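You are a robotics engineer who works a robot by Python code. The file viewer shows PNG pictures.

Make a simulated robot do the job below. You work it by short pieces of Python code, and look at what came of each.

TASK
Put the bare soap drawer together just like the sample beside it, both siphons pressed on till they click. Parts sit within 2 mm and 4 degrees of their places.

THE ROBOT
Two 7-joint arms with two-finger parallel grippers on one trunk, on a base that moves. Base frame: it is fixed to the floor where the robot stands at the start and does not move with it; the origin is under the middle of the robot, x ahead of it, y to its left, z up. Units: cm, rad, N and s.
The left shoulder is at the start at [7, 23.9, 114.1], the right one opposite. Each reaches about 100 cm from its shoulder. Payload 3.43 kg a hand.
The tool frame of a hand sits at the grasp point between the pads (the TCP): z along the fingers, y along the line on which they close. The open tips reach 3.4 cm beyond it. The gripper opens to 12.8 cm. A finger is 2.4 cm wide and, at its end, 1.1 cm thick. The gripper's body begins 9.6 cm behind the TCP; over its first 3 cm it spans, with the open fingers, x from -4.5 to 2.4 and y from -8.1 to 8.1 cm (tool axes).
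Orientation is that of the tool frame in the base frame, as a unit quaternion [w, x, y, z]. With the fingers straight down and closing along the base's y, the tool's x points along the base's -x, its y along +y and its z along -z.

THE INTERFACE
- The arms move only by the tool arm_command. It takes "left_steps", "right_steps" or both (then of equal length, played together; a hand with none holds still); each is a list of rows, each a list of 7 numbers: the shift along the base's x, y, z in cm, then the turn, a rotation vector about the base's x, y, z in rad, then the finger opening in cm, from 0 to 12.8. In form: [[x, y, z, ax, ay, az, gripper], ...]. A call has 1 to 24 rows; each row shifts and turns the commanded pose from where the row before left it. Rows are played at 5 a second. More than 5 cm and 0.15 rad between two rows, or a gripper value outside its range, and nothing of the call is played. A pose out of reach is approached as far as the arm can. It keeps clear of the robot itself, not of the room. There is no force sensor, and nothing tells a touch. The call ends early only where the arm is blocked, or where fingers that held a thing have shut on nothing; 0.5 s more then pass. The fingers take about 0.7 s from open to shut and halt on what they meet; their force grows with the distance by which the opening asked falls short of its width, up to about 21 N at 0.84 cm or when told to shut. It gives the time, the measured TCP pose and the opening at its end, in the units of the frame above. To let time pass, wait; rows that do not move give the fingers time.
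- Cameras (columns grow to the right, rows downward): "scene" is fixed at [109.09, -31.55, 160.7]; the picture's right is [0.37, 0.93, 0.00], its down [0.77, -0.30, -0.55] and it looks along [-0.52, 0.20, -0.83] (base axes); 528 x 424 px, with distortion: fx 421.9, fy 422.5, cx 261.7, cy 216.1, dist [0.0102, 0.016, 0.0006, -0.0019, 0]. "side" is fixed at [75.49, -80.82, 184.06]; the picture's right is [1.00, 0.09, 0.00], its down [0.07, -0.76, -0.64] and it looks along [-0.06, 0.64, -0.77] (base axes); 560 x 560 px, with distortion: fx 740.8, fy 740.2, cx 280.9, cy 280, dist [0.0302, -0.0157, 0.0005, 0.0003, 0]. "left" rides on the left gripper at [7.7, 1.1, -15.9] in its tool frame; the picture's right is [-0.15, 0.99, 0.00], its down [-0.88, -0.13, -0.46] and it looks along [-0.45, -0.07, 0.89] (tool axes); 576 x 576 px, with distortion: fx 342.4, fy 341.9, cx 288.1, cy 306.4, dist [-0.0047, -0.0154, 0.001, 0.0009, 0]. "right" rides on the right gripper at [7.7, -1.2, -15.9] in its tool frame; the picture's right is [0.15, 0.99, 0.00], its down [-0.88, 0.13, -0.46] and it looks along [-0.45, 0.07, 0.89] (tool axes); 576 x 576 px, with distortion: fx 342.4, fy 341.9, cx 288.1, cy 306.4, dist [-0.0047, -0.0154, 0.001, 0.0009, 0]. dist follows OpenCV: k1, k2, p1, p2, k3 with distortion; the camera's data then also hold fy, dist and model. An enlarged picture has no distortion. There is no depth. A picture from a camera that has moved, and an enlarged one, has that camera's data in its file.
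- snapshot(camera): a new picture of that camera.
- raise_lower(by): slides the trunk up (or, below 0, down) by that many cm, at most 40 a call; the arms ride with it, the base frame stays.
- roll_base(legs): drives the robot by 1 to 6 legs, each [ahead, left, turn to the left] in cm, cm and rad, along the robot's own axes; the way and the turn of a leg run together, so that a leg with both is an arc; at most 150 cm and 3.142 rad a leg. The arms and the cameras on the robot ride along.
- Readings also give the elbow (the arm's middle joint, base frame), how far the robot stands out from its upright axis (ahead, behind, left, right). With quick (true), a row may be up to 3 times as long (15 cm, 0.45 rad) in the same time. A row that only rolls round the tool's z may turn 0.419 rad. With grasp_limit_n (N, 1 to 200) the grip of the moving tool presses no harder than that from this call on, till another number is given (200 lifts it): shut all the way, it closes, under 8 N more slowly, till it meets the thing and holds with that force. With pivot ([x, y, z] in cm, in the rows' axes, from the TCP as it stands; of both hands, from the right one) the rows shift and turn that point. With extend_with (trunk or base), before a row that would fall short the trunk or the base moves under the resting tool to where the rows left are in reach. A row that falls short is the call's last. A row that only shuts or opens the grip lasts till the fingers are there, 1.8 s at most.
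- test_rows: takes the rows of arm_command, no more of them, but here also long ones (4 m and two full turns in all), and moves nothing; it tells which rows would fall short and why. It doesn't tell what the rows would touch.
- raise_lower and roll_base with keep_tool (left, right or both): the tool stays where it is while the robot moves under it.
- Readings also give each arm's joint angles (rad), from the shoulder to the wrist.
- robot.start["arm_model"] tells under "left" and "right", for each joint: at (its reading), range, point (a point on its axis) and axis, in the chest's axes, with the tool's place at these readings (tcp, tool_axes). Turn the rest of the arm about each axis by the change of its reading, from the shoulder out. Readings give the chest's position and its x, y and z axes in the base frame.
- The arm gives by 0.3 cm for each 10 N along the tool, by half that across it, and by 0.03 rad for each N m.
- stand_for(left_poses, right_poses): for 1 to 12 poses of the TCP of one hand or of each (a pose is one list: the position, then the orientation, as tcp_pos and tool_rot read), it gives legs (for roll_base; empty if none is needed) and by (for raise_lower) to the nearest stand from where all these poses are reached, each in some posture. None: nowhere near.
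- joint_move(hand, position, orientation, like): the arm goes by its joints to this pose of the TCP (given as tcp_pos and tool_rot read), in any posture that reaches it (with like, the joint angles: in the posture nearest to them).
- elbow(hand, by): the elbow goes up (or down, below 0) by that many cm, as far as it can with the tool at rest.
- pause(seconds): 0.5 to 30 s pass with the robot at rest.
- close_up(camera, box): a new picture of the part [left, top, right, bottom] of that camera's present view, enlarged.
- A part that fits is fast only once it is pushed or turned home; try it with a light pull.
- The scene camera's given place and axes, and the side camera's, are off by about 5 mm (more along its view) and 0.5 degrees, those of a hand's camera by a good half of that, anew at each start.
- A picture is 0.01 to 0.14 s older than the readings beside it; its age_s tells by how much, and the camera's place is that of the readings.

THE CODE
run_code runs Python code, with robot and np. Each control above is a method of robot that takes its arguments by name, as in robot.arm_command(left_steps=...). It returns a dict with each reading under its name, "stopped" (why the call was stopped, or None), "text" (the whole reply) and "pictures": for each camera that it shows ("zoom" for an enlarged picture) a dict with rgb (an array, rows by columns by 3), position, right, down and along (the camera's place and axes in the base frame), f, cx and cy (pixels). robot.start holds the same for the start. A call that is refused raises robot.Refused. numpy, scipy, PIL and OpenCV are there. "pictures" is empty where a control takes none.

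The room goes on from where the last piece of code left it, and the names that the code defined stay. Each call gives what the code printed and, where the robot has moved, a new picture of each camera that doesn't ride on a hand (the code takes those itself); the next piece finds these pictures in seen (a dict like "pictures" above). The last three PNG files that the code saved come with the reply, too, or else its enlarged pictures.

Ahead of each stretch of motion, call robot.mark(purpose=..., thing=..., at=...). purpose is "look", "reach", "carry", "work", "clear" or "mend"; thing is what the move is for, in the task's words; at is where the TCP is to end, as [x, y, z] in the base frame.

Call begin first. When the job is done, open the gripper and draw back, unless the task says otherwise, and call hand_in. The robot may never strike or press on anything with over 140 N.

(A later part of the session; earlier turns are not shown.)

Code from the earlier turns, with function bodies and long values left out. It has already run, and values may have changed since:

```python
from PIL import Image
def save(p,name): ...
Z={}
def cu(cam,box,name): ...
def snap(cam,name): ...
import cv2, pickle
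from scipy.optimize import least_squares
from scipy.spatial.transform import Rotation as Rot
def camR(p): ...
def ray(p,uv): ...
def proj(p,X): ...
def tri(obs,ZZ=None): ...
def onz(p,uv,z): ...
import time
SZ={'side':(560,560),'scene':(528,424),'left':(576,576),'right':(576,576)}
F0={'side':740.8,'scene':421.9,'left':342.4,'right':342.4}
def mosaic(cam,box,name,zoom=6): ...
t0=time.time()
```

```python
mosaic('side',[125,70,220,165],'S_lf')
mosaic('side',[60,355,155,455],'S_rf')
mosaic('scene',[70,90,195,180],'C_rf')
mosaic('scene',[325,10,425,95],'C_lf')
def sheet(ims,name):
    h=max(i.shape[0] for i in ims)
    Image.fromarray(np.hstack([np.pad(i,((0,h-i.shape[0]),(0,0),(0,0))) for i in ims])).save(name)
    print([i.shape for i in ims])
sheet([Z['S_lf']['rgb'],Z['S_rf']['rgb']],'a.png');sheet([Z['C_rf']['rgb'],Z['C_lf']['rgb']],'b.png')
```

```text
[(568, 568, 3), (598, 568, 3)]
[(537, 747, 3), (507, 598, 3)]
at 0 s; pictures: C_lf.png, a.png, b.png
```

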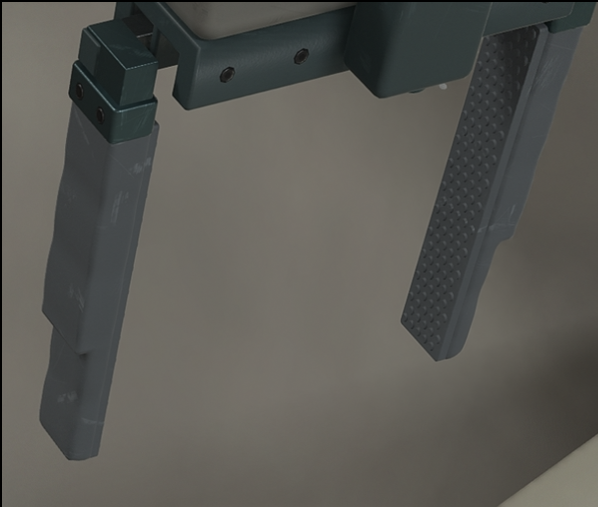

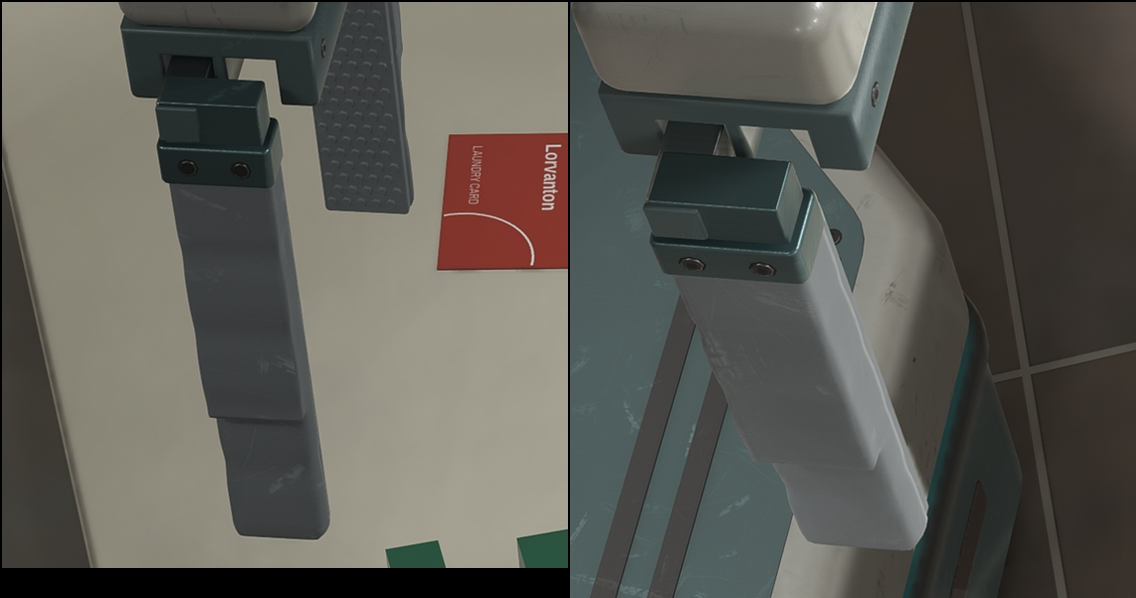

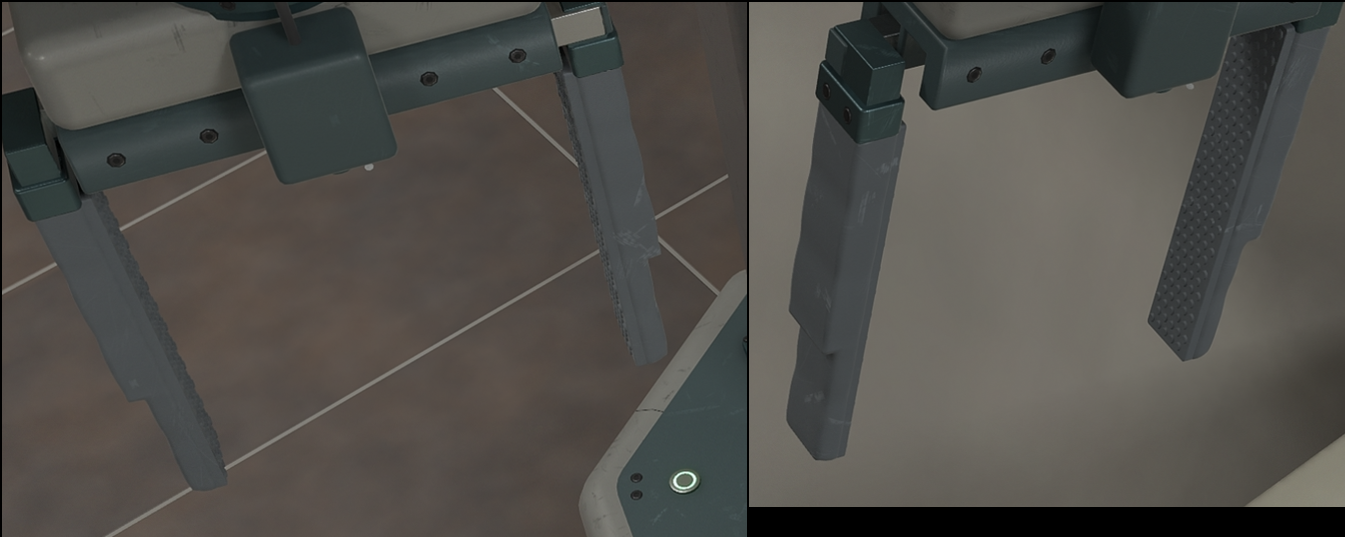

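```python
mosaic('left',[0,200,576,480],'L_tips',zoom=2.5)
mosaic('right',[0,200,576,480],'R_tips',zoom=2.5)
```

```text
at 0 s; pictures: L_tips.png, R_tips.png
```

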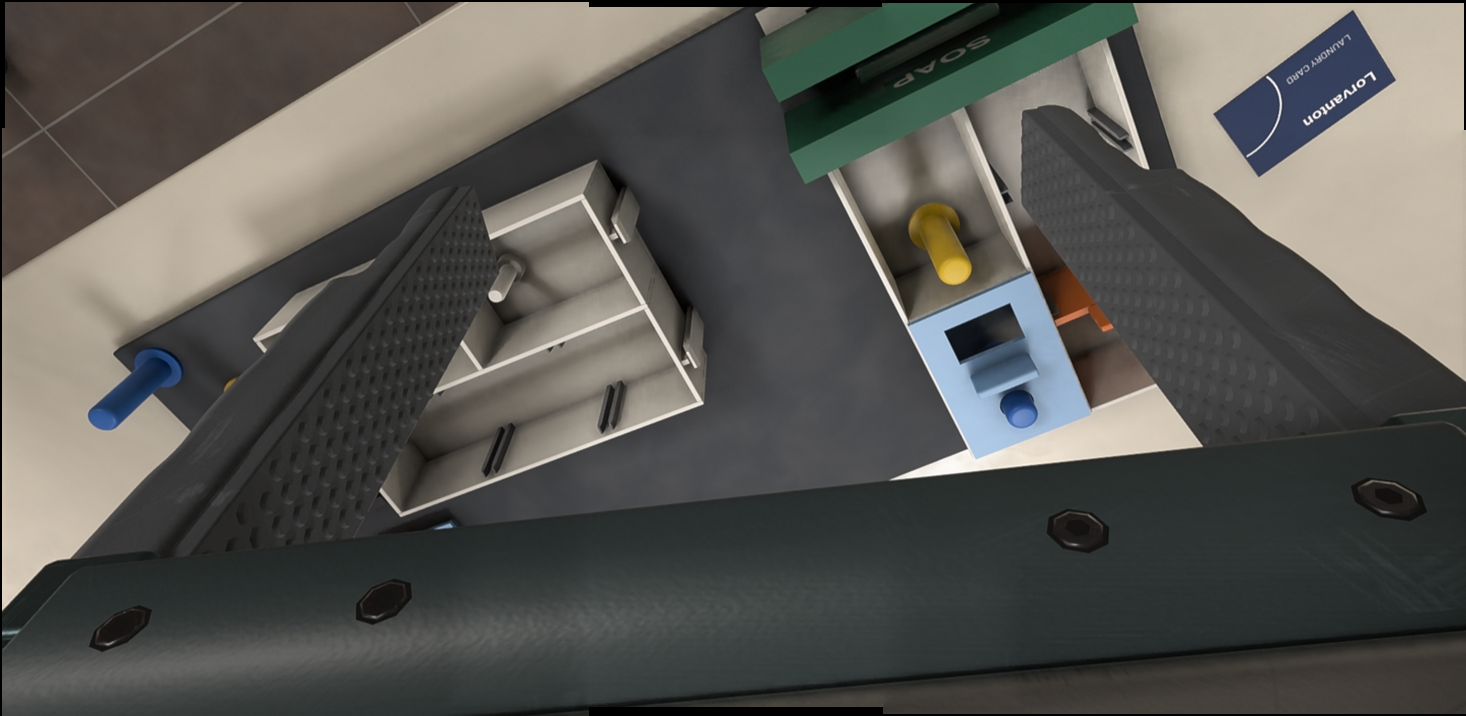

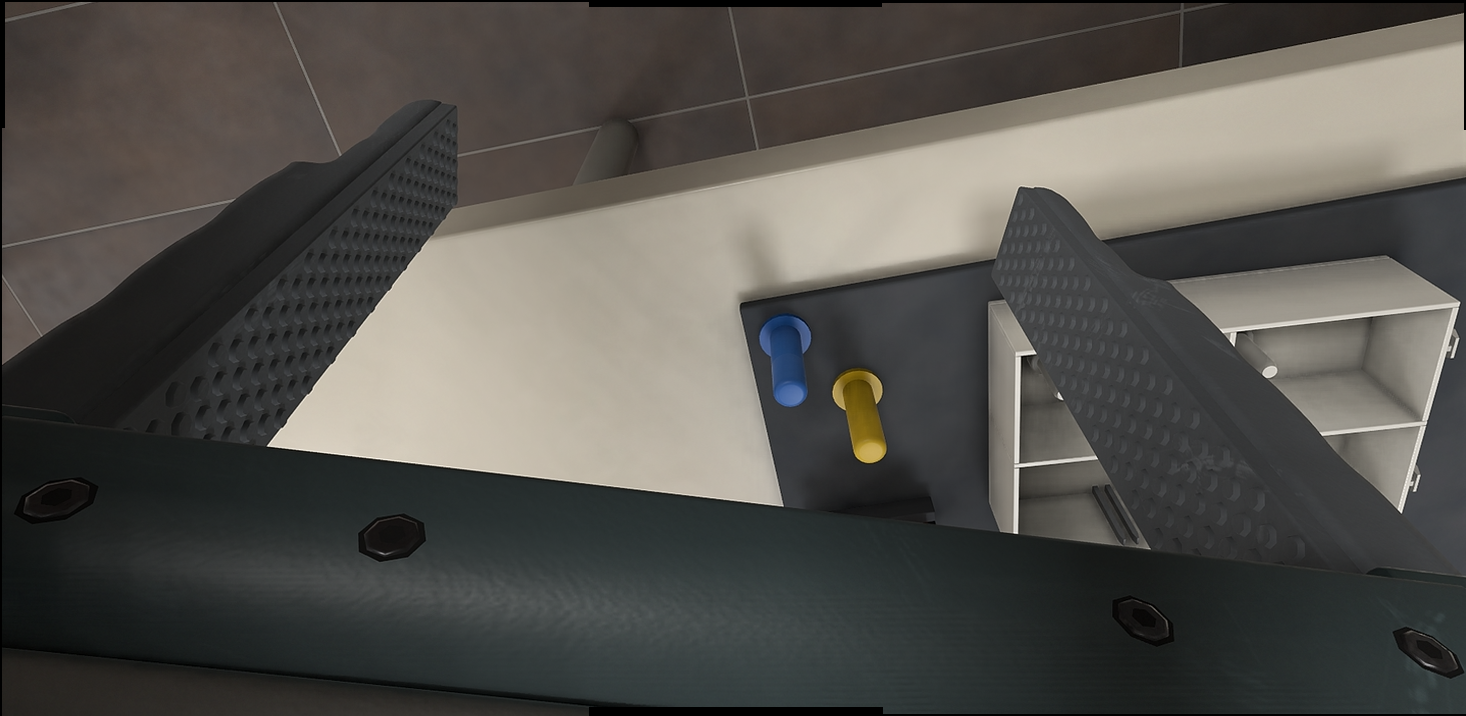

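```python
def q2R(q): return Rot.from_quat([q[1],q[2],q[3],q[0]]).as_matrix()
for c in ('left','right','left'):
    r=robot.snapshot(camera=c);print(r['text'][:700]);print(r.keys())
for h,n in(('left','l0'),('right','r0')):
    R=q2R(robot.start[h+'_tool_rot']);t=np.array(robot.start[h+'_tcp_pos'])
    print(R.T@(Z[n]['position']-t)); print(camR(Z[n])@R)
    m=robot.start['arm_model'][h]; A=np.array(robot.start['chest axes'])
    print(robot.start['chest position']+A.T@np.array(m['tcp']),t,robot.start[h+'_tool_rot'])
```

```text
taken
dict_keys(['stopped', 'text', 'taken', 'pictures'])
taken
dict_keys(['stopped', 'text', 'taken', 'pictures'])
taken
dict_keys(['stopped', 'text', 'taken', 'pictures'])
[  7.7    1.24 -15.87]
[[-0.148  0.989 -0.001]
 [-0.88  -0.132 -0.456]
 [-0.451 -0.067  0.89 ]]
[ 49.762  14.583 109.213] [ 50.19  14.45 109.06] [0.0, 0.0, 1.0, 0.0]
[  7.914  -1.074 -15.854]
[[ 0.145  0.989 -0.001]
 [-0.88   0.129 -0.457]
 [-0.452  0.067  0.89 ]]
[ 50.134 -32.944 104.818] [ 50.56 -33.05 104.68] [-0.001, -0.001, 1.0, 0.0]
at 0 s; pictures: none, as the robot has not moved
```

```python
PAR={};PRI={}
def par(n,v,s):
    v=np.atleast_1d(np.array(v,float));PAR[n]=v.copy();PRI[n]=(v.copy(),np.ones_like(v)*np.array(s,float))
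def rv(v): return cv2.Rodrigues(np.array(v,float))[0]
def Rz(a): return np.array([[np.cos(a),-np.sin(a),0],[np.sin(a),np.cos(a),0],[0,0,1]])
for c in('side','scene'): par('cam_'+c,np.zeros(7),[.45,.45,.8,.008,.008,.008,.002])
for c in('left','right'): par('cam_'+c,np.zeros(7),[.25,.25,.4,.005,.005,.005,.002])
def orth(R): U,S,Vt=np.linalg.svd(np.array(R,float));return U@Vt
MOUNT={'left':(np.array([7.7,1.15,-15.9]),orth([[-.148,.989,0],[-.880,-.1317,-.456],[-.451,-.0675,.890]])),
       'right':(np.array([7.7,-1.15,-15.9]),orth([[.148,.989,0],[-.880,.1317,-.456],[-.451,.0675,.890]]))}
STAND={}
def stand(s,h,r,pics):
    p=Z[pics[0]];Rt=camR(p).T@MOUNT[h][1];t=p['position']-Rt@MOUNT[h][0]
    R2=q2R(r[h+'_tool_rot']);t2=np.array(r[h+'_tcp_pos'])
    print(s,'tcp by cam',t,'reading',t2,'drot',Rot.from_matrix(Rt@R2.T).as_rotvec())
    STAND[s]=dict(h=h,t=(t+t2)/2,R=orth(Rt+R2),open=r[h+'_opening'],tr=t2,tc=t)
    par('st_'+s,np.zeros(6),[.08]*3+[.002]*3)
    for n in pics: Z[n]['stand']=s
def toolpose(s,Q=None):
    Q=Q or PAR;d=Q['st_'+s];return STAND[s]['t']+d[:3],rv(d[3:])@STAND[s]['R']
def cam(n,Q=None):
    Q=Q or PAR;p=Z[n];c=p['cam'];d=Q['cam_'+c]
    if c in MOUNT:
        t,R=toolpose(p['stand'],Q);o=t+R@MOUNT[c][0];Rc=MOUNT[c][1]@R.T
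    else:
        if '_R' not in p:p['_R']=camR(p)
        o=p['position'];Rc=p['_R']
    return o+Rc.T@d[:3],rv(d[3:6])@Rc,p['f']*(1+d[6]),p['cx'],p['cy']
def pj(C,X):
    c=(np.asarray(X)-C[0])@C[1].T;return C[2]*c[...,:2]/c[...,2:]+np.array(C[3:])
def cp(n):
    o,R,f,cx,cy=cam(n);return dict(position=o,right=R[0],down=R[1],along=R[2],f=f,cx=cx,cy=cy)
def tri2(o): return tri(o,{n:cp(n) for n in o})
def pose(n,Q=None):
    Q=Q or PAR
    if n is None: return np.zeros(3),np.eye(3)
    if n in STAND: return toolpose(n,Q)
    v=Q[n]
    if len(v)==3: return np.array([v[0],v[1],Q['zmat'][0]]),Rz(v[2])
    if len(v)==4: return v[:3],Rz(v[3])
    return v[:3],Rz(v[3])@rv([v[4],v[5],0])
def W(n,x,Q=None): t,R=pose(n,Q);return t+np.asarray(x,float)@R.T
def Loc(n,X): t,R=pose(n);return (np.asarray(X)-t)@R
OBS=[];_cc={}
def ev(e,V):
    if e not in _cc:_cc[e]=compile(e,'e','eval')
    return np.array(eval(_cc[e],V),float)
def vals(Q=None): return {k:(v[0] if len(v)==1 else v) for k,v in (Q or PAR).items()}
def pt(fr,e,o,s=1.):
    for n,uv in o.items(): OBS.append(('p',n,fr,e,np.array(uv,float),s))
def resid(Q,obs):
    V=vals(Q);CC={};FF={};EE={};out=[]
    for k,n,fr,e,uv,s in obs:
        if n not in CC:CC[n]=cam(n,Q)
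        if fr not in FF:FF[fr]=pose(fr,Q)
        if e not in EE:EE[e]=ev(e,V)
        X=FF[fr][0]+EE[e][...,:3]@FF[fr][1].T
        if k=='p': out.append((pj(CC[n],X)-uv)/s)
        elif k=='l':
            a,b=pj(CC[n],X);d=(b-a)/np.linalg.norm(b-a);out.append((uv-a)@np.array([-d[1],d[0]])/s)
        else: out.append(RES[k](CC[n],X,EE[e],FF[fr][1],uv)/s)
    return out
RES={}
def solve(free=None,obs=None,show=3.,quiet=False):
    obs=obs or OBS;free=free or list(PAR);ix=np.cumsum([0]+[len(PAR[k]) for k in free])
    def un(x):
        Q=dict(PAR);Q.update({k:x[ix[i]:ix[i+1]] for i,k in enumerate(free)});return Q
    m=np.concatenate([PRI[k][0] for k in free]);sg=np.concatenate([PRI[k][1] for k in free])
    def fn(x):
        r=np.concatenate(resid(un(x),obs));r=np.sign(r)*2*np.sqrt(2*(np.sqrt(1+(r/2)**2)-1)+1e-30)
        return np.r_[r,(x-m)/sg]
    x=np.concatenate([PAR[k] for k in free])
    for it in range(10):
        r=fn(x);J=np.stack([(fn(x+1e-5*e)-r)/1e-5 for e in np.eye(len(x))],1)
        dx=-np.linalg.lstsq(J,r,rcond=None)[0];a=min((1,.5,.25,.1),key=lambda a:(fn(x+a*dx)**2).sum());x=x+a*dx
        if np.linalg.norm(J@dx)<.15:break
    PAR.update(un(x));sd=np.sqrt(np.diag(np.linalg.inv(J.T@J)))
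    global SD;SD={k:sd[ix[i]:ix[i+1]] for i,k in enumerate(free)}
    rr=resid(PAR,obs);print('rms',np.sqrt(np.mean(np.concatenate(rr)**2)))
    for o,r in zip(obs,rr):
        if np.sqrt((r**2).mean())>show:print('  big',o[:4],r[:4])
    if not quiet:
        for k in free:print(k,PAR[k],'+-',SD[k])
par('zmat',76.8,2)
par('bare',[68.7,-3.4,.285],5);par('samp',[66,28,1.92],5);par('green',[50.6,24,1.92],5);par('cover',[90.3,-13.7,-1.3],5);par('divid',[81.5,-19.3,76.8,1.9,0,0],[5,5,5,5,.05,.002])
for k,v in dict(dw=7.5,dl=11,dh=5.3,mw=-.2,px=-3.75,pf=2.7,pb=-8.2,ph=4.3,gw=8.65,gt=.9,gh=7,gy=11.95,gz=.2,cw=3.7,cl=5.4,ch=1.5,chy=-2.7,scx=-3.75,scy=-5.5,scz=5.6,sh=6,ssh=7).items():par(k,v,1)
par('blue',[68.7,-27.2,0],[5,5,.01]);par('yellow',[71.7,-22.2,0],[5,5,.01])
stand('l0','left',robot.start,['L_tips','L_bare','L_samp']);stand('r0','right',robot.start,['R_tips','R_parts'])
pt('bare','-dw,dl,dh',{'S_bare':(81,150),'C_bare':(492,52),'L_bare':(553,152),'R_parts':(1191,158)})
pt('bare','dw,dl,dh',{'S_bare':(568,74),'C_bare':(771,308),'L_bare':(844,655),'C_samp':(189,697)})
pt('bare','-dw,-dl,dh',{'S_bare':(205,757),'C_bare':(45,352),'R_parts':(479,237),'S_parts':(25,101),'L_tips':(253,340)})
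pt('bare','dw,-dl,dh',{'S_bare':(745,666),'C_bare':(311,651),'L_bare':(117,926),'S_parts':(564,9),'C_parts':(629,184)})
pt('bare','dw,-dl,0',{'S_bare':(735,772),'C_bare':(304,713),'S_parts':(554,115),'C_parts':(622,246)})
pt('bare','-dw,-dl,0',{'S_bare':(212,863),'C_bare':(48,422),'S_parts':(31,206),'R_parts':(437,157)})
pt('bare','-dw,dl,0',{'L_bare':(589,68),'R_parts':(1075,83)})
pt('bare','dw,dl,0',{'C_bare':(742,382)})
pt('bare','mw,dl,dh',{'S_bare':(327,111),'C_bare':(626,175),'L_bare':(709,420),'R_parts':(1138,351)})
pt('bare','mw,-dl,dh',{'S_bare':(477,712),'C_bare':(173,494),'R_parts':(478,420)})
pt('bare','px,pf,ph',{'S_bare':(255,361),'C_bare':(399,238),'L_bare':(343,397),'R_parts':(887,269)})
pt('bare','px,pb,ph',{'S_bare':(324,665.5),'C_bare':(174,392)})
pt('samp','dw,-dl,dh',{'S_samp':(872,58),'C_samp':(891,481)})
pt('samp','-dw,-dl,dh',{'S_samp':(1005,347),'C_samp':(666,698)})
pt('samp','-dw,-dl,0',{'S_samp':(995,465),'C_samp':(613,771)})
pt('samp','-dw,dl,dh',{'S_samp':(355,472),'C_samp':(199,349)},2)
pt('samp','gw,gy+gt,gh+gz',{'S_samp':(189,120),'C_samp':(423,102),'L_samp':(620,275)})
pt('samp','gw,gy-gt,gh+gz',{'S_samp':(241,111),'C_samp':(457,125),'L_samp':(638,331)})
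pt('samp','-gw,gy+gt,gh+gz',{'S_samp':(296,473),'C_samp':(155,309),'L_samp':(80,541)})
pt('samp','-gw,gy-gt,gh+gz',{'S_samp':(353,463),'C_samp':(188,336),'L_samp':(105,590)})
pt('samp','-gw,gy+gt,gz',{'S_samp':(308,624),'C_samp':(121,416)})
pt('samp','-gw,gy-gt,gz',{'S_samp':(362,614),'C_samp':(154,443)},2)
pt('green','gw,gt,gh',{'S_samp':(57,131),'C_samp':(350,42),'L_samp':(599,114)})
pt('green','gw,-gt,gh',{'S_samp':(109,122),'C_samp':(383,64),'L_samp':(617,175)})
pt('green','-gw,gt,gh',{'S_samp':(157,484),'C_samp':(83,240),'L_samp':(37,405)})
pt('green','-gw,-gt,gh',{'S_samp':(212,475),'C_samp':(115,266),'L_samp':(63,460)})
pt('green','-gw,gt,0',{'S_samp':(172,635),'C_samp':(54,350),'L_samp':(32,359)})
pt('green','-gw,-gt,0',{'S_samp':(227,626),'C_samp':(86,376)})
pt('samp','scx+cw,scy+cl,scz',{'S_samp':(622,249),'C_samp':(541,408),'L_samp':(465,735)})
pt('samp','scx+cw,scy-cl,scz',{'S_samp':(933,192),'C_samp':(781,580),'L_samp':(561,959)})
pt('samp','scx-cw,scy-cl,scz',{'S_samp':(1001,340),'C_samp':(667,689),'L_samp':(377,1030)})
pt('samp','scx-cw,scy+cl,scz',{'S_samp':(680,400),'C_samp':(425,510),'L_samp':(270,818)})
pt('cover','cw,-cl,ch',{'S_parts':(803,323),'C_parts':(525,490)})
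pt('cover','-cw,-cl,ch',{'S_parts':(731,97),'C_parts':(694,359)})
pt('cover','-cw,cl,ch',{'S_parts':(1101,34),'C_parts':(915,615)})
pt('cover','cw,cl,ch',{'S_parts':(1186,255),'C_parts':(744,762)})
pt('cover','0,chy,ch',{'S_parts':(866,190.5),'C_parts':(666,490)})
par('fz',.25,.1)
pt('blue','0,0,fz',{'S_parts':(135.5,578),'C_parts':(118.5,141),'R_parts':(111.5,215)},1.5)
pt('yellow','0,0,fz',{'S_parts':(266,417.5),'C_parts':(275.5,167),'R_parts':(227.5,300)},1.5)
pt('blue','0,0,sh',{'S_parts':(131.5,471),'C_parts':(101.5,68),'R_parts':(120,305),'L_tips':(103,418)},2.5)
pt('yellow','0,0,sh',{'S_parts':(267,309),'C_parts':(267,95),'R_parts':(248,396)},2.5)
pt('samp','px,pf,ssh',{'S_samp':(566,310),'C_samp':(435,393),'L_samp':(344,730)},2.5)
pt('samp','px,pb,ssh',{'S_samp':(886,250),'C_samp':(673,567),'L_samp':(452,962)},2.5)
for i,o in enumerate([{'S_samp':(391,12),'C_samp':(727,207),'L_tips':(1354,10)},{'S_samp':(632,95),'C_samp':(785,382),'L_tips':(1259,177)},{'C_samp':(845,255),'L_tips':(1396,80)}]):
    par('k%d'%i,tri(o)[0],5);pt(None,'k%d'%i,o)
par('fx',1.15,.1);par('fy',6.42,.08);par('fzz',3.4,.06)
par('sx',2.2,.5);par('sy1',3,.5);par('sy2',5.5,.5);par('sz',-10.7,.5)
pt('l0','fx,-fy,fzz',{'L_tips':(472,186)},1.5);pt('l0','fx,fy,fzz',{'L_tips':(1022,111),'S_lf':(326,210),'C_lf':(401,321)},1.5);pt('l0','-fx,fy,fzz',{'L_tips':(1022,203),'S_lf':(409,214),'C_lf':(437,361)},1.5)
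pt('l0','-fx,-fy,fzz',{'L_tips':(497,268)},3)
pt('r0','fx,-fy,fzz',{'R_tips':(457,106)},1.5);pt('r0','-fx,-fy,fzz',{'R_tips':(457,203),'C_rf':(227,487)},2);pt('r0','fx,fy,fzz',{'R_tips':(1019,187)},1.5);pt('r0','-fx,fy,fzz',{'R_tips':(992,274),'C_rf':(634,364)},2)
solve(show=2)
for n,s,L in(('L_tips','l0',[(120,628),(384,601),(1078,530),(1389,498)]),('R_tips','r0',[(56,500),(392,537),(1143,621),(1429,652)])):
    for uv in L:
        o,d=ray(cp(n),uv);o=Loc(s,o);d=d@pose(s)[1];print(s,o+d*(2.3-o[0])/d[0])
```

```text
l0 tcp by cam [ 50.183  14.549 109.026] reading [ 50.19  14.45 109.06] drot [ 0.001  0.    -0.   ]
r0 tcp by cam [ 50.361 -32.981 104.641] reading [ 50.56 -33.05 104.68] drot [ 0.001 -0.001 -0.003]
rms 0.6966726308027051
  big ('p', 'S_samp', 'samp', '-dw,dl,dh') [-3.211  0.707]
  big ('p', 'L_samp', 'green', '-gw,gt,gh') [-0.76   3.184]
cam_side [ 0.072  0.125  0.262  0.003  0.002 -0.006  0.   ] +- [0.181 0.138 0.328 0.001 0.001 0.001 0.002]
cam_scene [ 0.134 -0.545 -0.192 -0.001  0.004 -0.006 -0.001] +- [0.161 0.133 0.246 0.001 0.002 0.001 0.002]
cam_left [-0.189 -0.003  0.174  0.     0.004  0.006 -0.   ] +- [0.051 0.057 0.108 0.002 0.002 0.002 0.002]
cam_right [ 0.057  0.032  0.627 -0.003  0.003  0.     0.001] +- [0.057 0.068 0.111 0.003 0.002 0.002 0.002]
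zmat [76.982] +- [0.117]
bare [68.427 -3.806  0.283] +- [0.078 0.068 0.002]
samp [66.148 28.214  1.914] +- [0.092 0.111 0.002]
green [50.566 23.386  1.915] +- [0.08  0.099 0.002]
cover [ 89.809 -13.851  -1.291] +- [0.114 0.091 0.002]
divid [ 81.5 -19.3  76.8   1.9  -0.    0. ] +- [5.    5.    5.    5.    0.05  0.002]
dw [7.47] +- [0.018]
dl [10.976] +- [0.026]
dh [5.397] +- [0.023]
mw [0.01] +- [0.015]
px [-3.674] +- [0.017]
pf [2.849] +- [0.019]
pb [-7.989] +- [0.032]
ph [4.33] +- [0.031]
gw [8.584] +- [0.023]
gt [0.895] +- [0.007]
gh [6.934] +- [0.03]
gy [11.935] +- [0.034]
gz [0.08] +- [0.026]
cw [3.667] +- [0.012]
cl [5.411] +- [0.015]
ch [0.885] +- [0.056]
chy [-2.569] +- [0.025]
scx [-3.691] +- [0.025]
scy [-5.416] +- [0.023]
scz [5.708] +- [0.034]
sh [5.93] +- [0.068]
ssh [7.014] +- [0.06]
blue [ 68.293 -27.517  -0.   ] +- [0.091 0.083 0.01 ]
yellow [ 71.333 -22.572  -0.   ] +- [0.092 0.081 0.01 ]
st_l0 [-0.001  0.007  0.027 -0.     0.     0.   ] +- [0.071 0.076 0.067 0.002 0.002 0.002]
st_r0 [ 0.01  -0.014 -0.034  0.     0.     0.001] +- [0.07  0.075 0.067 0.002 0.002 0.002]
fz [0.21] +- [0.049]
k0 [55.9   47.573 76.044] +- [0.111 0.172 0.148]
k1 [65.218 43.681 76.033] +- [0.11  0.16  0.143]
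k2 [60.27  50.61  76.088] +- [0.119 0.179 0.154]
fx [1.162] +- [0.014]
fy [6.494] +- [0.026]
fzz [3.389] +- [0.058]
sx [2.2] +- [0.5]
sy1 [3.] +- [0.5]
sy2 [5.5] +- [0.5]
sz [-10.7] +- [0.5]
l0 [  2.3    -5.325 -10.516]
l0 [  2.3    -2.912 -10.516]
l0 [  2.3     2.933 -10.516]
l0 [  2.3     5.343 -10.514]
r0 [  2.3    -5.425 -10.451]
r0 [  2.3    -2.961 -10.449]
r0 [  2.3     3.011 -10.458]
r0 [  2.3     5.477 -10.451]
at 0 s; pictures: none, as the robot has not moved
```

```python
SCR={'left':[(120,628),(384,601),(1078,530),(1389,498)],'right':[(56,500),(392,537),(1143,621),(1429,652)]}
for n,s,h in(('L_tips','l0','left'),('R_tips','r0','right')):
    for e,uv in zip(['sx,-sy2,sz','sx,-sy1,sz','sx,sy1,sz','sx,sy2,sz'],SCR[h]): pt(s,e,{n:uv},1.5)
solve(show=2.5,quiet=True)
for k in ['cam_left','cam_right','zmat','bare','blue','yellow','fy','dw','dl']:print(k,PAR[k],SD[k])
def T(fr,name,o):
    X,e=tri2(o);print(name,Loc(fr,X),e);return X
T('bare','guide rear R back tip',{'S_bare':(660,486),'C_bare':(444,531),'L_bare':(321,831)})
T('bare','guide rear R front tip',{'S_bare':(653,463),'C_bare':(460,519),'L_bare':(346,822)})
T('bare','guide rear L back tip',{'S_bare':(452,520),'C_bare':(324,404)})
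T('bare','guide rear L front tip',{'S_bare':(446,499),'C_bare':(341,393)})
T('samp','sdiv tab far',{'S_samp':(696,87),'C_samp':(724,369)})
T('samp','sdiv tab near',{'S_samp':(721,149),'C_samp':(676,411),'L_samp':(583,823)})
T('samp','sdiv body far',{'S_samp':(681,99),'C_samp':(733,381)})
T(None,'div c1',{'S_parts':(598,147),'C_parts':(532,260)})
T(None,'div c2',{'S_parts':(612,144),'C_parts':(539,267)})
T(None,'div c3',{'S_parts':(680,368),'C_parts':(373,395)})
T(None,'div c4',{'S_parts':(695,365),'C_parts':(380,402)})
T(None,'tab far',{'S_parts':(633,162),'C_parts':(494,275)})
T(None,'tab near',{'S_parts':(669,263),'C_parts':(421,338)})
T('cover','handle far',{'S_parts':(958,85),'C_parts':(771,511)})
T('cover','handle near',{'S_parts':(996,191),'C_parts':(690,578)})
def view(n,X,cm,out=560,lines=(),gain=1.,gamma=1.,name=None):
    C=cam(n);c=pj(C,X);h=cm/2*C[2]/((np.asarray(X)-C[0])@C[1][2]);s=out/(2*h)
    M=np.array([[s,0,-s*(c[0]-h)],[0,s,-s*(c[1]-h)]])
    im=cv2.warpAffine(Z[n]['rgb'],M,(out,out),flags=cv2.INTER_CUBIC)
    im=np.clip(255*(im/255.*gain)**gamma,0,255).astype(np.uint8)
    if name:
        q=dict(Z[n]);q.update(rgb=im.copy(),f=Z[n]['f']*s,cx=s*Z[n]['cx']+M[0,2],cy=s*Z[n]['cy']+M[1,2]);Z[name]=q
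    for L in lines:
        col=(255,0,0)
        if isinstance(L,tuple):L,col=L
        u=pj(C,np.atleast_2d(L))*s+M[:,2]
        if len(u)==1: cv2.circle(im,tuple(int(v) for v in np.round(u[0]*16)),32,col,-1,cv2.LINE_AA,4)
        else: cv2.polylines(im,[np.round(u*16).astype(np.int32)],False,col,1,cv2.LINE_AA,4)
    return im
X=W('bare',[-4.5,11.4,3.5])
sheet([view(n,X,5.5,500,name='v'+n) for n in('L_bare','C_bare','S_bare')],'a.png')
X=W('bare',[4.5,11.4,3.5])
sheet([view(n,X,5.5,500,name='w'+n) for n in('L_bare','C_bare','S_bare')],'b.png')
sheet([view('C_samp',W('green',[0,-.9,4]),16,800,gamma=.5,name='vg'),view('S_parts',W('cover',[2,0,.5]),13,800,gamma=.6)],'c.png')
```

```text
rms 0.6823602146063148
cam_left [-0.209 -0.041  0.141  0.002  0.003  0.006  0.001] [0.03  0.047 0.098 0.002 0.002 0.001 0.001]
cam_right [ 0.041  0.096  0.672 -0.006  0.003  0.     0.001] [0.034 0.048 0.094 0.002 0.002 0.001 0.002]
zmat [76.967] [0.116]
bare [68.413 -3.812  0.283] [0.077 0.067 0.002]
blue [ 68.274 -27.523   0.   ] [0.088 0.082 0.01 ]
yellow [ 71.313 -22.578   0.   ] [0.09  0.079 0.01 ]
fy [6.491] [0.025]
dw [7.471] [0.018]
dl [10.977] [0.026]
guide rear R back tip [ 6.835 -4.344  5.133] [0.17  0.08  0.243]
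guide rear R front tip [ 6.83  -3.566  5.151] [0.168 0.099 0.249]
guide rear L back tip [ 0.585 -4.629  5.547] [0.075 0.075]
guide rear L front tip [ 0.582 -3.82   5.456] [0.076 0.076]
sdiv tab far [ 5.183 -3.978  7.543] [0.003 0.003]
sdiv tab near [ 2.136 -3.987  7.46 ] [0.064 0.051 0.083]
sdiv body far [ 7.286 -4.062  5.197] [0.031 0.031]
div c1 [ 79.73  -16.295  81.846] [0.002 0.002]
div c2 [ 80.085 -16.203  81.923] [0.02 0.02]
div c3 [ 82.063 -22.84   81.869] [0.022 0.022]
div c4 [ 82.419 -22.745  81.958] [0.011 0.011]
tab far [ 80.559 -18.052  84.033] [0.013 0.013]
tab near [ 81.588 -20.977  83.93 ] [0.019 0.019]
handle far [-1.739  0.372  2.701] [0.004 0.004]
handle near [1.717 0.383 2.672] [0.003 0.003]
[(500, 500, 3), (500, 500, 3), (500, 500, 3)]
[(500, 500, 3), (500, 500, 3), (500, 500, 3)]
[(800, 800, 3), (800, 800, 3)]
at 0 s; pictures: a.png, b.png, c.png
```

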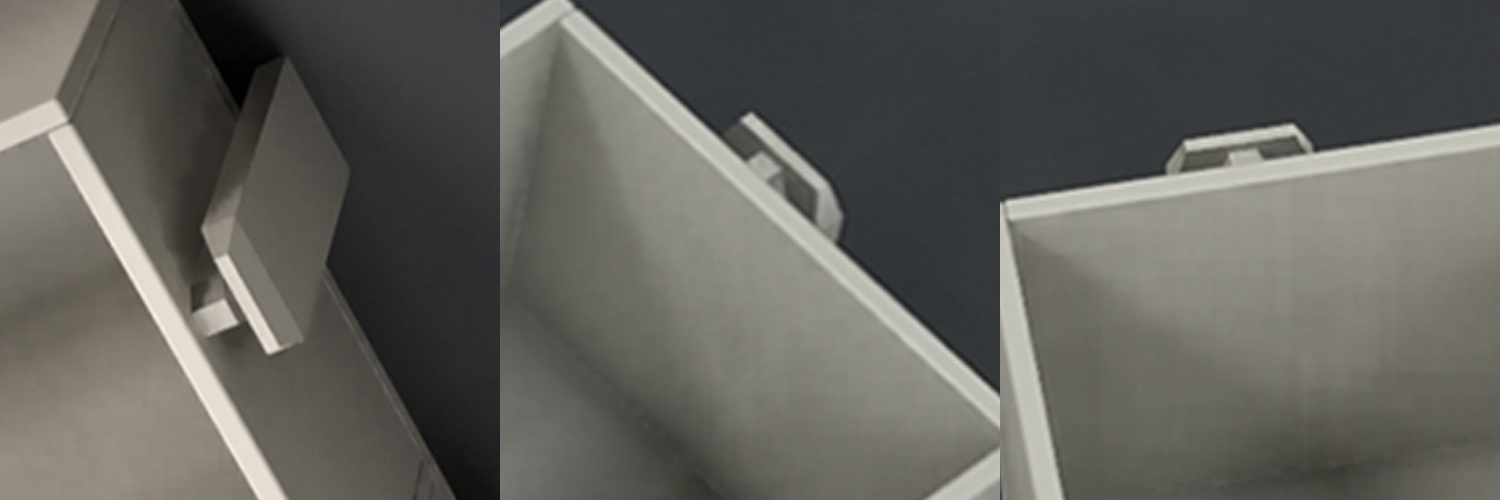

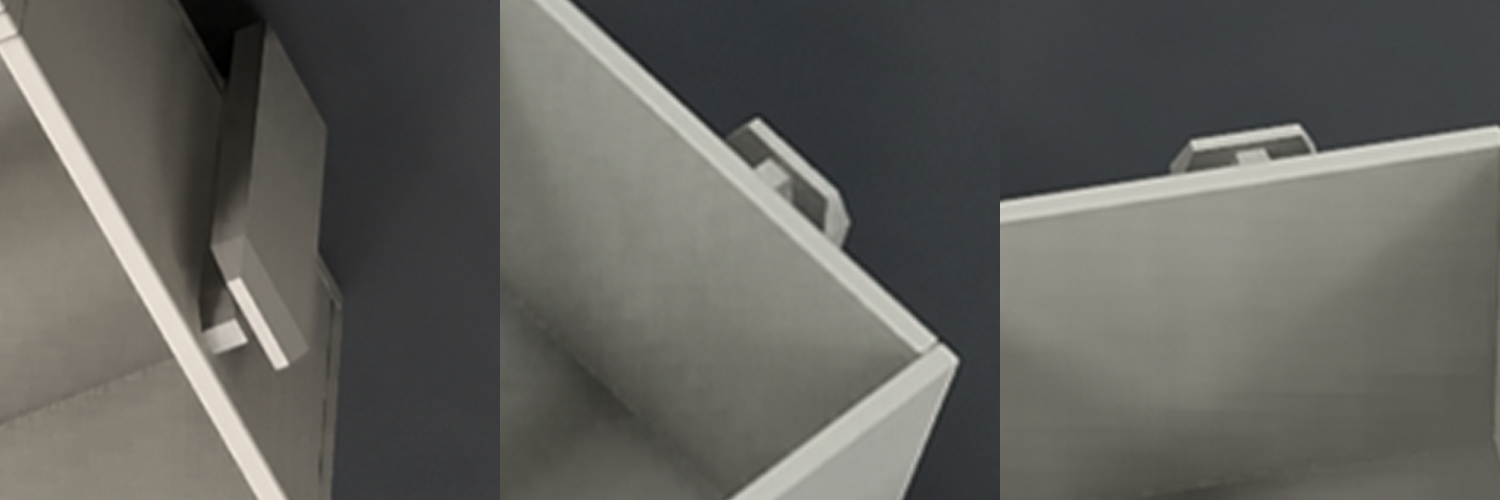

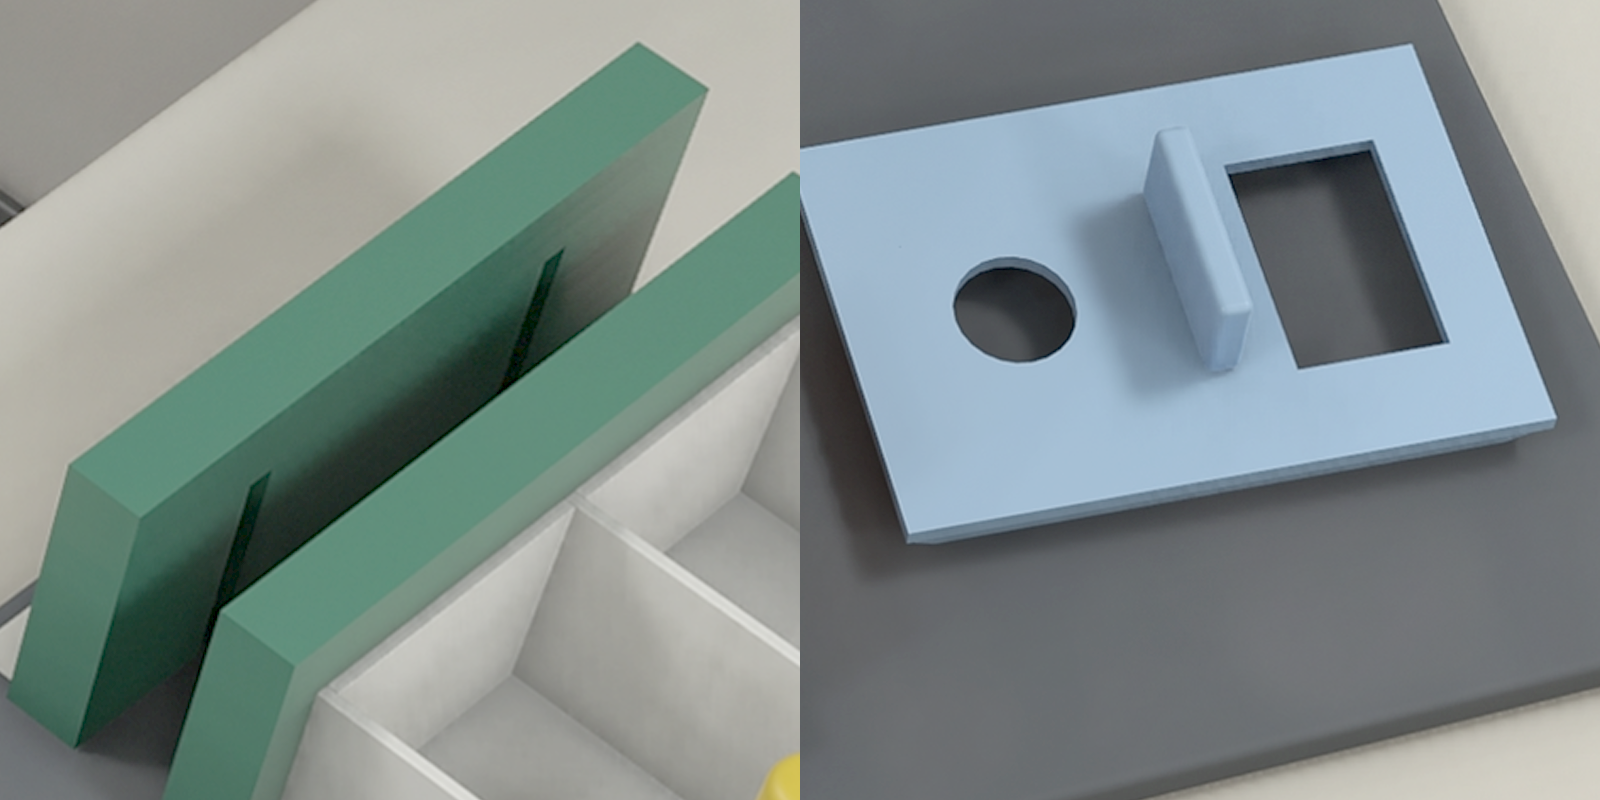

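```python
T('bare','railL top a',{'vL_bare':(220,258),'vC_bare':(246,116),'vS_bare':(183,145)})
T('bare','railL top b',{'vL_bare':(275,350),'vC_bare':(323,188),'vS_bare':(293,128)})
T('bare','railR top a',{'wL_bare':(234,281),'wC_bare':(252,122),'wS_bare':(191,145)})
T('bare','railR top b',{'wL_bare':(283,367),'wC_bare':(332,195),'wS_bare':(298,128)})
for uv in[(250,488),(271,472),(546,261),(565,248)]:
    o,d=ray(cp('vg'),uv);o=Loc('green',o);d=d@pose('green')[1];print('slot',o+d*(-.9-o[1])/d[1])
R0=np.diag([-1.,1,-1])
def Rt(psi): return Rz(psi)@R0
def R2q(R): q=Rot.from_matrix(R).as_quat();return [q[3],q[0],q[1],q[2]]
th=PAR['bare'][2]
def PP(p,psi): return [float(v) for v in list(p)+R2q(Rt(psi))]
RP=[PP(W('yellow',[0,0,7]),th),PP(W('blue',[0,0,7]),th),PP(W('bare',[-3.68,2.85,8]),th),PP(W('bare',[-3.68,2.85,15]),th),PP(W('bare',[-3.68,-8,8]),th),PP([81.1,-19.5,85.5],-1.23),PP(W('bare',[3.68,-4,9]),th),PP(W('cover',[0,.38,4.5]),-1.29),PP(W('cover',[0,.38,14]),-1.29)]
LP=[PP(W('green',[0,0,9]),1.915),PP(W('green',[0,0,18]),1.915),PP(W('bare',[0,11.94,9]),th),PP(W('bare',[0,11.94,16]),th)]
print(robot.stand_for(left_poses=LP,right_poses=RP)['text'])
print(robot.stand_for(left_poses=LP)['text'])
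print(robot.stand_for(right_poses=RP)['text'])
print(robot.stand_for(right_poses=RP[:7])['text'])
print(robot.stand_for(right_poses=RP[:5])['text'])
def longrows(h,PS,r):
    t=np.array(r[h+'_tcp_pos']);R=q2R(r[h+'_tool_rot']);rows=[]
    for p in PS:
        R2=q2R(p[3:]);rows.append([float(v) for v in np.r_[np.array(p[:3])-t,Rot.from_matrix(R2@R.T).as_rotvec(),4]]);t=np.array(p[:3]);R=R2
    return rows
print(robot.test_rows(left_steps=longrows('left',LP,robot.start))['text'])
print(robot.test_rows(right_steps=longrows('right',RP,robot.start))['text'])
```

```text
railL top a [-5.118 11.607  5.164] [0.006 0.014 0.018]
railL top b [-3.908 11.621  5.134] [0.001 0.021 0.021]
railR top a [ 3.883 11.609  5.147] [0.003 0.009 0.01 ]
railR top b [ 5.08  11.612  5.148] [0.003 0.013 0.014]
slot [-4.875 -0.9    5.014]
slot [-4.252 -0.9    5.015]
slot [ 4.144 -0.9    5.087]
slot [ 4.766 -0.9    5.03 ]
legs: [[15.0, 7.5, 0.0], [0.0, 0.0, 0.262]]
by: 0.0
legs: []
by: 0.0
legs: [[22.5, 7.5, 0.0]]
by: 0.0
legs: [[15.0, 0.0, 0.0]]
by: 0.0
legs: [[7.5, 0.0, 0.0]]
by: 0.0
every row is in reach
right hand would fall short: row 8, 9 (row 8: the arm is stretched; short by 8.7 cm and 0.716 rad; no clear posture reaches the last pose from here; it does with the base 20.0 cm ahead and 0.0 to the left; with extend_with the robot looks for a place from which the rows are in reach)
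at 0 s; pictures: scene, side
```

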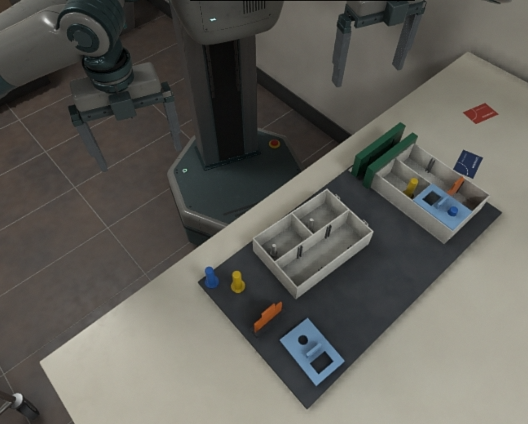

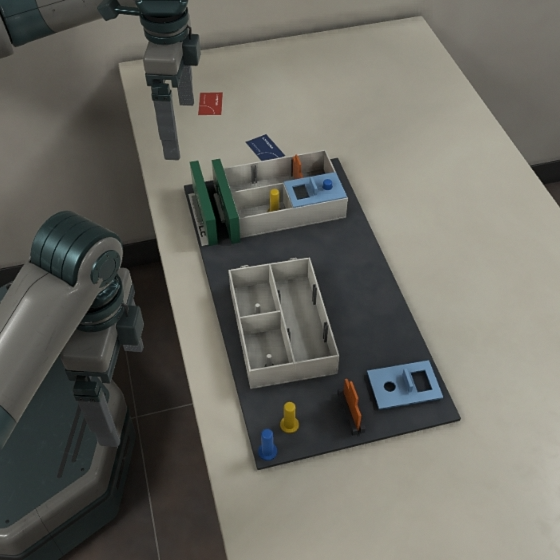

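```python
sc=robot.start['pictures']['scene'];sd=robot.start['pictures']['side']
print('wall',[onz(sc,uv,0) for uv in[(258,84),(300,115),(335,142)]],[onz(sd,uv,0) for uv in[(0,285),(155,262)]])
print('table',[onz(sc,uv,76) for uv in[(40,362),(469,52)]],[onz(sd,uv,76) for uv in[(119,63),(421,16),(226,558)]])
print('leg',onz(cp('R_tips'),(620,135),0),onz(Z['l0'],(497,3),0))
print('base',[onz(Z['l0'],uv,25) for uv in[(95,15),(185,86),(265,78),(318,0)]])
AM=robot.start['arm_model']
def fk(h,q):
    m=AM[h];R=np.eye(3);t=np.zeros(3);pts=[]
    for i in range(7):
        p=np.array(m['point'][i]);pts.append(R@p+t);Ri=rv(np.array(m['axis'][i])*(q[i]-m['at'][i]));t=t+R@(p-Ri@p);R=R@Ri
    return R@np.array(m['tcp'])+t,R@orth(np.array(m['tool_axes']).T),pts
def ik(h,t,R,q0,base):
    A=Rz(base[2]);c=np.array([base[0],base[1],114+base[3]])+A@[.9,0,0];t=A.T@(t-c);R=A.T@R;rg=np.array(AM[h]['range'])
    def f(q):
        a,b,_=fk(h,q);return np.r_[a-t,30*Rot.from_matrix(b@R.T).as_rotvec(),.03*(q-q0),.1*((q-rg.mean(1))/(np.ptp(rg,axis=1)/2))**6]
    s=least_squares(f,np.clip(q0,rg[:,0]+1e-3,rg[:,1]-1e-3),bounds=(rg[:,0],rg[:,1]));return s.x,np.linalg.norm(s.fun[:6]),c+A@fk(h,s.x)[2][3]
for base in[(0,0,0,0),(15,7.5,.262,0),(15,0,.2,0),(20,0,0,0)]:
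    print(base)
    for h,PS in(('left',LP),('right',RP)):
        q=np.array(AM[h]['at'])
        for p in PS:
            q,e,el=ik(h,np.array(p[:3]),q2R(p[3:]),q,base);print(' ',h,np.round(p[:3]),np.round(q,2),round(e,2),np.round(el))
```

```text
wall [array([-76.718,  39.126,   0.   ]), array([-44.557,  51.192,   0.   ]), array([-19.7  ,  59.856,   0.   ])] [array([-27.787,  62.212,   0.   ]), array([19.673, 76.327,  0.   ])]
table [array([ 72.491, -63.509,  76.   ]), array([21.663, 75.004, 76.   ])] [array([20.688, 76.113, 76.   ]), array([ 96.713, 104.745,  76.   ]), array([ 64.211, -43.681,  76.   ])]
leg [ 83.347 -45.352   0.   ] [17.368 80.187  0.   ]
base [array([ 10.935, -25.002,  25.   ]), array([28.414, -8.041, 25.   ]), array([29.794, 11.876, 25.   ]), array([16.525, 26.444, 25.   ])]
(0, 0, 0, 0)
  left [51. 23. 86.] [ 1.5   0.87 -1.62  2.14 -1.66  1.51  0.05] 0.0 [ 38.  55. 112.]
  left [51. 23. 95.] [ 1.81  0.86 -1.75  2.14 -1.44  1.49  0.03] 0.0 [ 37.  54. 121.]
  left [65.  8. 86.] [ 1.61  0.37 -1.77  1.53 -1.52  1.4  -1.71] 0.0 [ 49.  37. 115.]
  left [65.  8. 93.] [ 1.74  0.37 -1.78  1.53 -1.4   1.44 -1.73] 0.0 [ 48.  37. 121.]
  right [ 71. -23.  84.] [ 1.48  0.56 -1.6   1.34 -1.62  1.48 -2.64] 0.0 [ 45. -44. 111.]
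  right [ 68. -28.  84.] [ 1.54  0.69 -1.7   1.48 -1.58  1.42 -2.64] 0.0 [ 42. -49. 113.]
  right [64. -2. 85.] [ 1.58  0.27 -1.74  1.49 -1.55  1.4  -2.2 ] 0.0 [ 50. -32. 114.]
  right [64. -2. 92.] [ 1.71  0.27 -1.75  1.5  -1.42  1.44 -2.22] 0.0 [ 49. -32. 120.]
  right [ 67. -13.  85.] [ 1.6   0.44 -1.77  1.49 -1.53  1.38 -2.39] 0.0 [ 47. -39. 115.]
  right [ 81. -20.  86.] [ 1.55  0.25 -1.74  0.72 -1.45  1.44 -1.45] 0.0 [ 50. -31. 113.]
  right [73. -7. 86.] [ 1.58  0.24 -1.73  1.15 -1.5   1.43 -2.52] 0.0 [ 50. -31. 114.]
  right [ 90. -14.  81.] [ 1.45 -0.05 -1.49  0.17 -1.69  1.36 -1.63] 5.56 [ 50. -19. 109.]
  right [ 90. -14.  91.] [ 1.54 -0.05 -1.19  0.17 -1.96  1.51 -1.64] 5.15 [ 50. -19. 114.]
(15, 7.5, 0.262, 0)
  left [51. 23. 86.] [ 1.53  0.42 -1.68  2.36 -1.69  1.51  0.46] 0.0 [ 51.  57. 112.]
  left [51. 23. 95.] [ 1.81  0.42 -1.68  2.36 -1.42  1.41  0.43] 0.0 [ 50.  57. 124.]
  left [65.  8. 86.] [ 1.62 -0.01 -1.76  1.72 -1.54  1.38 -1.4 ] 0.0 [ 58.  40. 116.]
  left [65.  8. 93.] [ 1.76 -0.01 -1.72  1.73 -1.4   1.4  -1.42] 0.0 [ 58.  40. 122.]
  right [ 71. -23.  84.] [ 1.28  1.33 -1.43  2.1  -1.7   1.49 -2.39] 0.0 [ 51. -50. 111.]
  right [ 68. -28.  84.] [ 1.3   1.48 -1.48  2.15 -1.69  1.44 -2.48] 0.0 [ 46. -53. 112.]
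  right [64. -2. 85.] [ 1.52  0.88 -1.69  2.31 -1.7   1.48 -1.72] 0.0 [ 65. -36. 112.]
  right [64. -2. 92.] [ 1.75  0.88 -1.75  2.32 -1.51  1.46 -1.73] 0.0 [ 65. -36. 119.]
  right [ 67. -13.  85.] [ 1.59  1.14 -1.78  2.27 -1.68  1.42 -2.03] 0.0 [ 58. -45. 114.]
  right [ 81. -20.  86.] [ 1.58  1.13 -1.73  1.79 -1.6   1.43 -0.98] 0.0 [ 59. -44. 114.]
  right [73. -7. 86.] [ 1.61  0.96 -1.76  2.07 -1.62  1.42 -2.05] 0.0 [ 63. -39. 115.]
  right [ 90. -14.  81.] [ 1.5   0.87 -1.72  1.42 -1.58  1.37 -1.03] 0.0 [ 65. -36. 112.]
  right [ 90. -14.  91.] [ 1.69  0.88 -1.77  1.45 -1.48  1.48 -1.03] 0.0 [ 65. -36. 117.]
(15, 0, 0.2, 0)
  left [51. 23. 86.] [ 1.51  0.71 -1.66  2.45 -1.7   1.52  0.31] 0.0 [ 46.  57. 112.]
  left [51. 23. 95.] [ 1.82  0.71 -1.71  2.45 -1.42  1.44  0.29] 0.0 [ 45.  57. 122.]
  left [65.  8. 86.] [ 1.64  0.23 -1.78  1.88 -1.56  1.37 -1.41] 0.0 [ 58.  40. 116.]
  left [65.  8. 93.] [ 1.78  0.23 -1.75  1.89 -1.41  1.38 -1.44] 0.0 [ 57.  40. 122.]
  right [ 71. -23.  84.] [ 1.39  1.08 -1.54  2.09 -1.7   1.51 -2.21] 0.0 [ 57. -53. 110.]
  right [ 68. -28.  84.] [ 1.46  1.22 -1.64  2.17 -1.7   1.45 -2.26] 0.0 [ 52. -57. 112.]
  right [64. -2. 85.] [ 1.57  0.59 -1.74  2.17 -1.67  1.43 -1.64] 0.0 [ 68. -35. 114.]
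  right [64. -2. 92.] [ 1.75  0.59 -1.75  2.18 -1.49  1.42 -1.66] 0.0 [ 67. -35. 120.]
  right [ 67. -13.  85.] [ 1.61  0.86 -1.8   2.19 -1.66  1.4  -1.88] 0.0 [ 63. -46. 115.]
  right [ 81. -20.  86.] [ 1.6   0.89 -1.76  1.76 -1.58  1.41 -0.85] 0.0 [ 62. -47. 115.]
  right [73. -7. 86.] [ 1.62  0.69 -1.77  1.96 -1.6   1.4  -1.96] 0.0 [ 66. -39. 115.]
  right [ 90. -14.  81.] [ 1.52  0.65 -1.74  1.34 -1.57  1.37 -0.96] 0.0 [ 67. -37. 112.]
  right [ 90. -14.  91.] [ 1.69  0.66 -1.77  1.37 -1.45  1.46 -0.95] 0.0 [ 67. -38. 118.]
(20, 0, 0, 0)
  left [51. 23. 86.] [ 1.15  0.92 -1.29  2.51 -1.63  1.74  0.33] 5.96 [ 54.  56. 104.]
  left [51. 23. 95.] [ 1.67  0.94 -1.49  2.51 -1.29  1.62  0.36] 6.0 [ 55.  57. 117.]
  left [65.  8. 86.] [ 1.61  0.48 -1.76  2.2  -1.64  1.42 -1.14] 0.0 [ 67.  41. 115.]
  left [65.  8. 93.] [ 1.78  0.48 -1.75  2.21 -1.46  1.4  -1.16] 0.0 [ 66.  41. 122.]
  right [ 71. -23.  84.] [ 1.44  0.84 -1.6   2.1  -1.7   1.5  -2.16] 0.0 [ 58. -54. 110.]
  right [ 68. -28.  84.] [ 1.52  0.98 -1.72  2.19 -1.7   1.44 -2.2 ] 0.0 [ 54. -58. 112.]
  right [64. -2. 85.] [ 1.59  0.34 -1.76  2.15 -1.65  1.41 -1.61] 0.0 [ 69. -35. 114.]
  right [64. -2. 92.] [ 1.76  0.34 -1.74  2.16 -1.47  1.38 -1.63] 0.0 [ 68. -35. 122.]
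  right [ 67. -13.  85.] [ 1.62  0.6  -1.81  2.19 -1.65  1.37 -1.83] 0.0 [ 65. -46. 115.]
  right [ 81. -20.  86.] [ 1.61  0.66 -1.77  1.77 -1.57  1.39 -0.81] 0.0 [ 63. -48. 115.]
  right [73. -7. 86.] [ 1.63  0.44 -1.78  1.95 -1.58  1.38 -1.92] 0.0 [ 67. -39. 116.]
  right [ 90. -14.  81.] [ 1.53  0.42 -1.75  1.34 -1.56  1.37 -0.92] 0.0 [ 68. -38. 112.]
  right [ 90. -14.  91.] [ 1.69  0.43 -1.77  1.38 -1.43  1.45 -0.92] 0.0 [ 68. -39. 118.]
at 0 s; pictures: none, as the robot has not moved
```

```python
robot.mark(purpose='reach',thing='yellow siphon',at=[72.7,-14.7,104.7])
last=robot.roll_base(legs=[[15.3,0.8,0.283]]);print(last['text'])
snap('left','l1');snap('right','r1');
```

```text
time: 2.2
left_tcp_pos: [59.26, 30.28, 108.97]
left_tool_rot: [-0.001, -0.137, 0.991, 0.001]
left_opening: 12.79
left_joint angles: [1.628, 0.562, -1.091, 1.997, -1.299, 2.011, -1.635]
left_elbow: [45.73, 57.67, 117.94]
right_tcp_pos: [72.34, -15.28, 104.65]
right_tool_rot: [-0.001, -0.137, 0.991, 0.0]
right_opening: 12.83
right_joint angles: [1.485, 0.986, -1.028, 2.04, -1.389, 2.011, -2.059]
right_elbow: [62.25, -44.44, 113.52]
trunk travel left (down, up): [-62.1, 31.9]
robot x, y, heading: [14.6, 2.82, 0.276]
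stands out: [55.9, 29.9, 52.3, 66.6]
chest position: [15.33, 2.85, 114.02]
chest axes: [[0.9627, 0.2706, -0.0035], [-0.2706, 0.9627, 0.0008], [0.0036, 0.0002, 1.0]]
l1 (576, 576, 3) {'position': array([ 51.43,  29.51, 125.03]), 'right': array([-0.126,  0.992,  0.001]), 'down': array([0.884, 0.112, 0.453]), 'along': array([ 0.45 ,  0.058, -0.891]), 'f': 342.4, 'cx': 288.1, 'cy': 306.4, 'fy': 341.9, 'dist': array([-0.005, -0.015,  0.001,  0.001,  0.   ]), 'model': 'radial', 'age_s': 0.046}
r1 (576, 576, 3) {'position': array([ 65.28, -18.46, 120.66]), 'right': array([-0.41 ,  0.912,  0.   ]), 'down': array([0.812, 0.366, 0.454]), 'along': array([ 0.414,  0.186, -0.891]), 'f': 342.4, 'cx': 288.1, 'cy': 306.4, 'fy': 341.9, 'dist': array([-0.005, -0.015,  0.001,  0.001,  0.   ]), 'model': 'radial', 'age_s': 0.018}
at 2 s; pictures: scene, side, l1.png, r1.png
```

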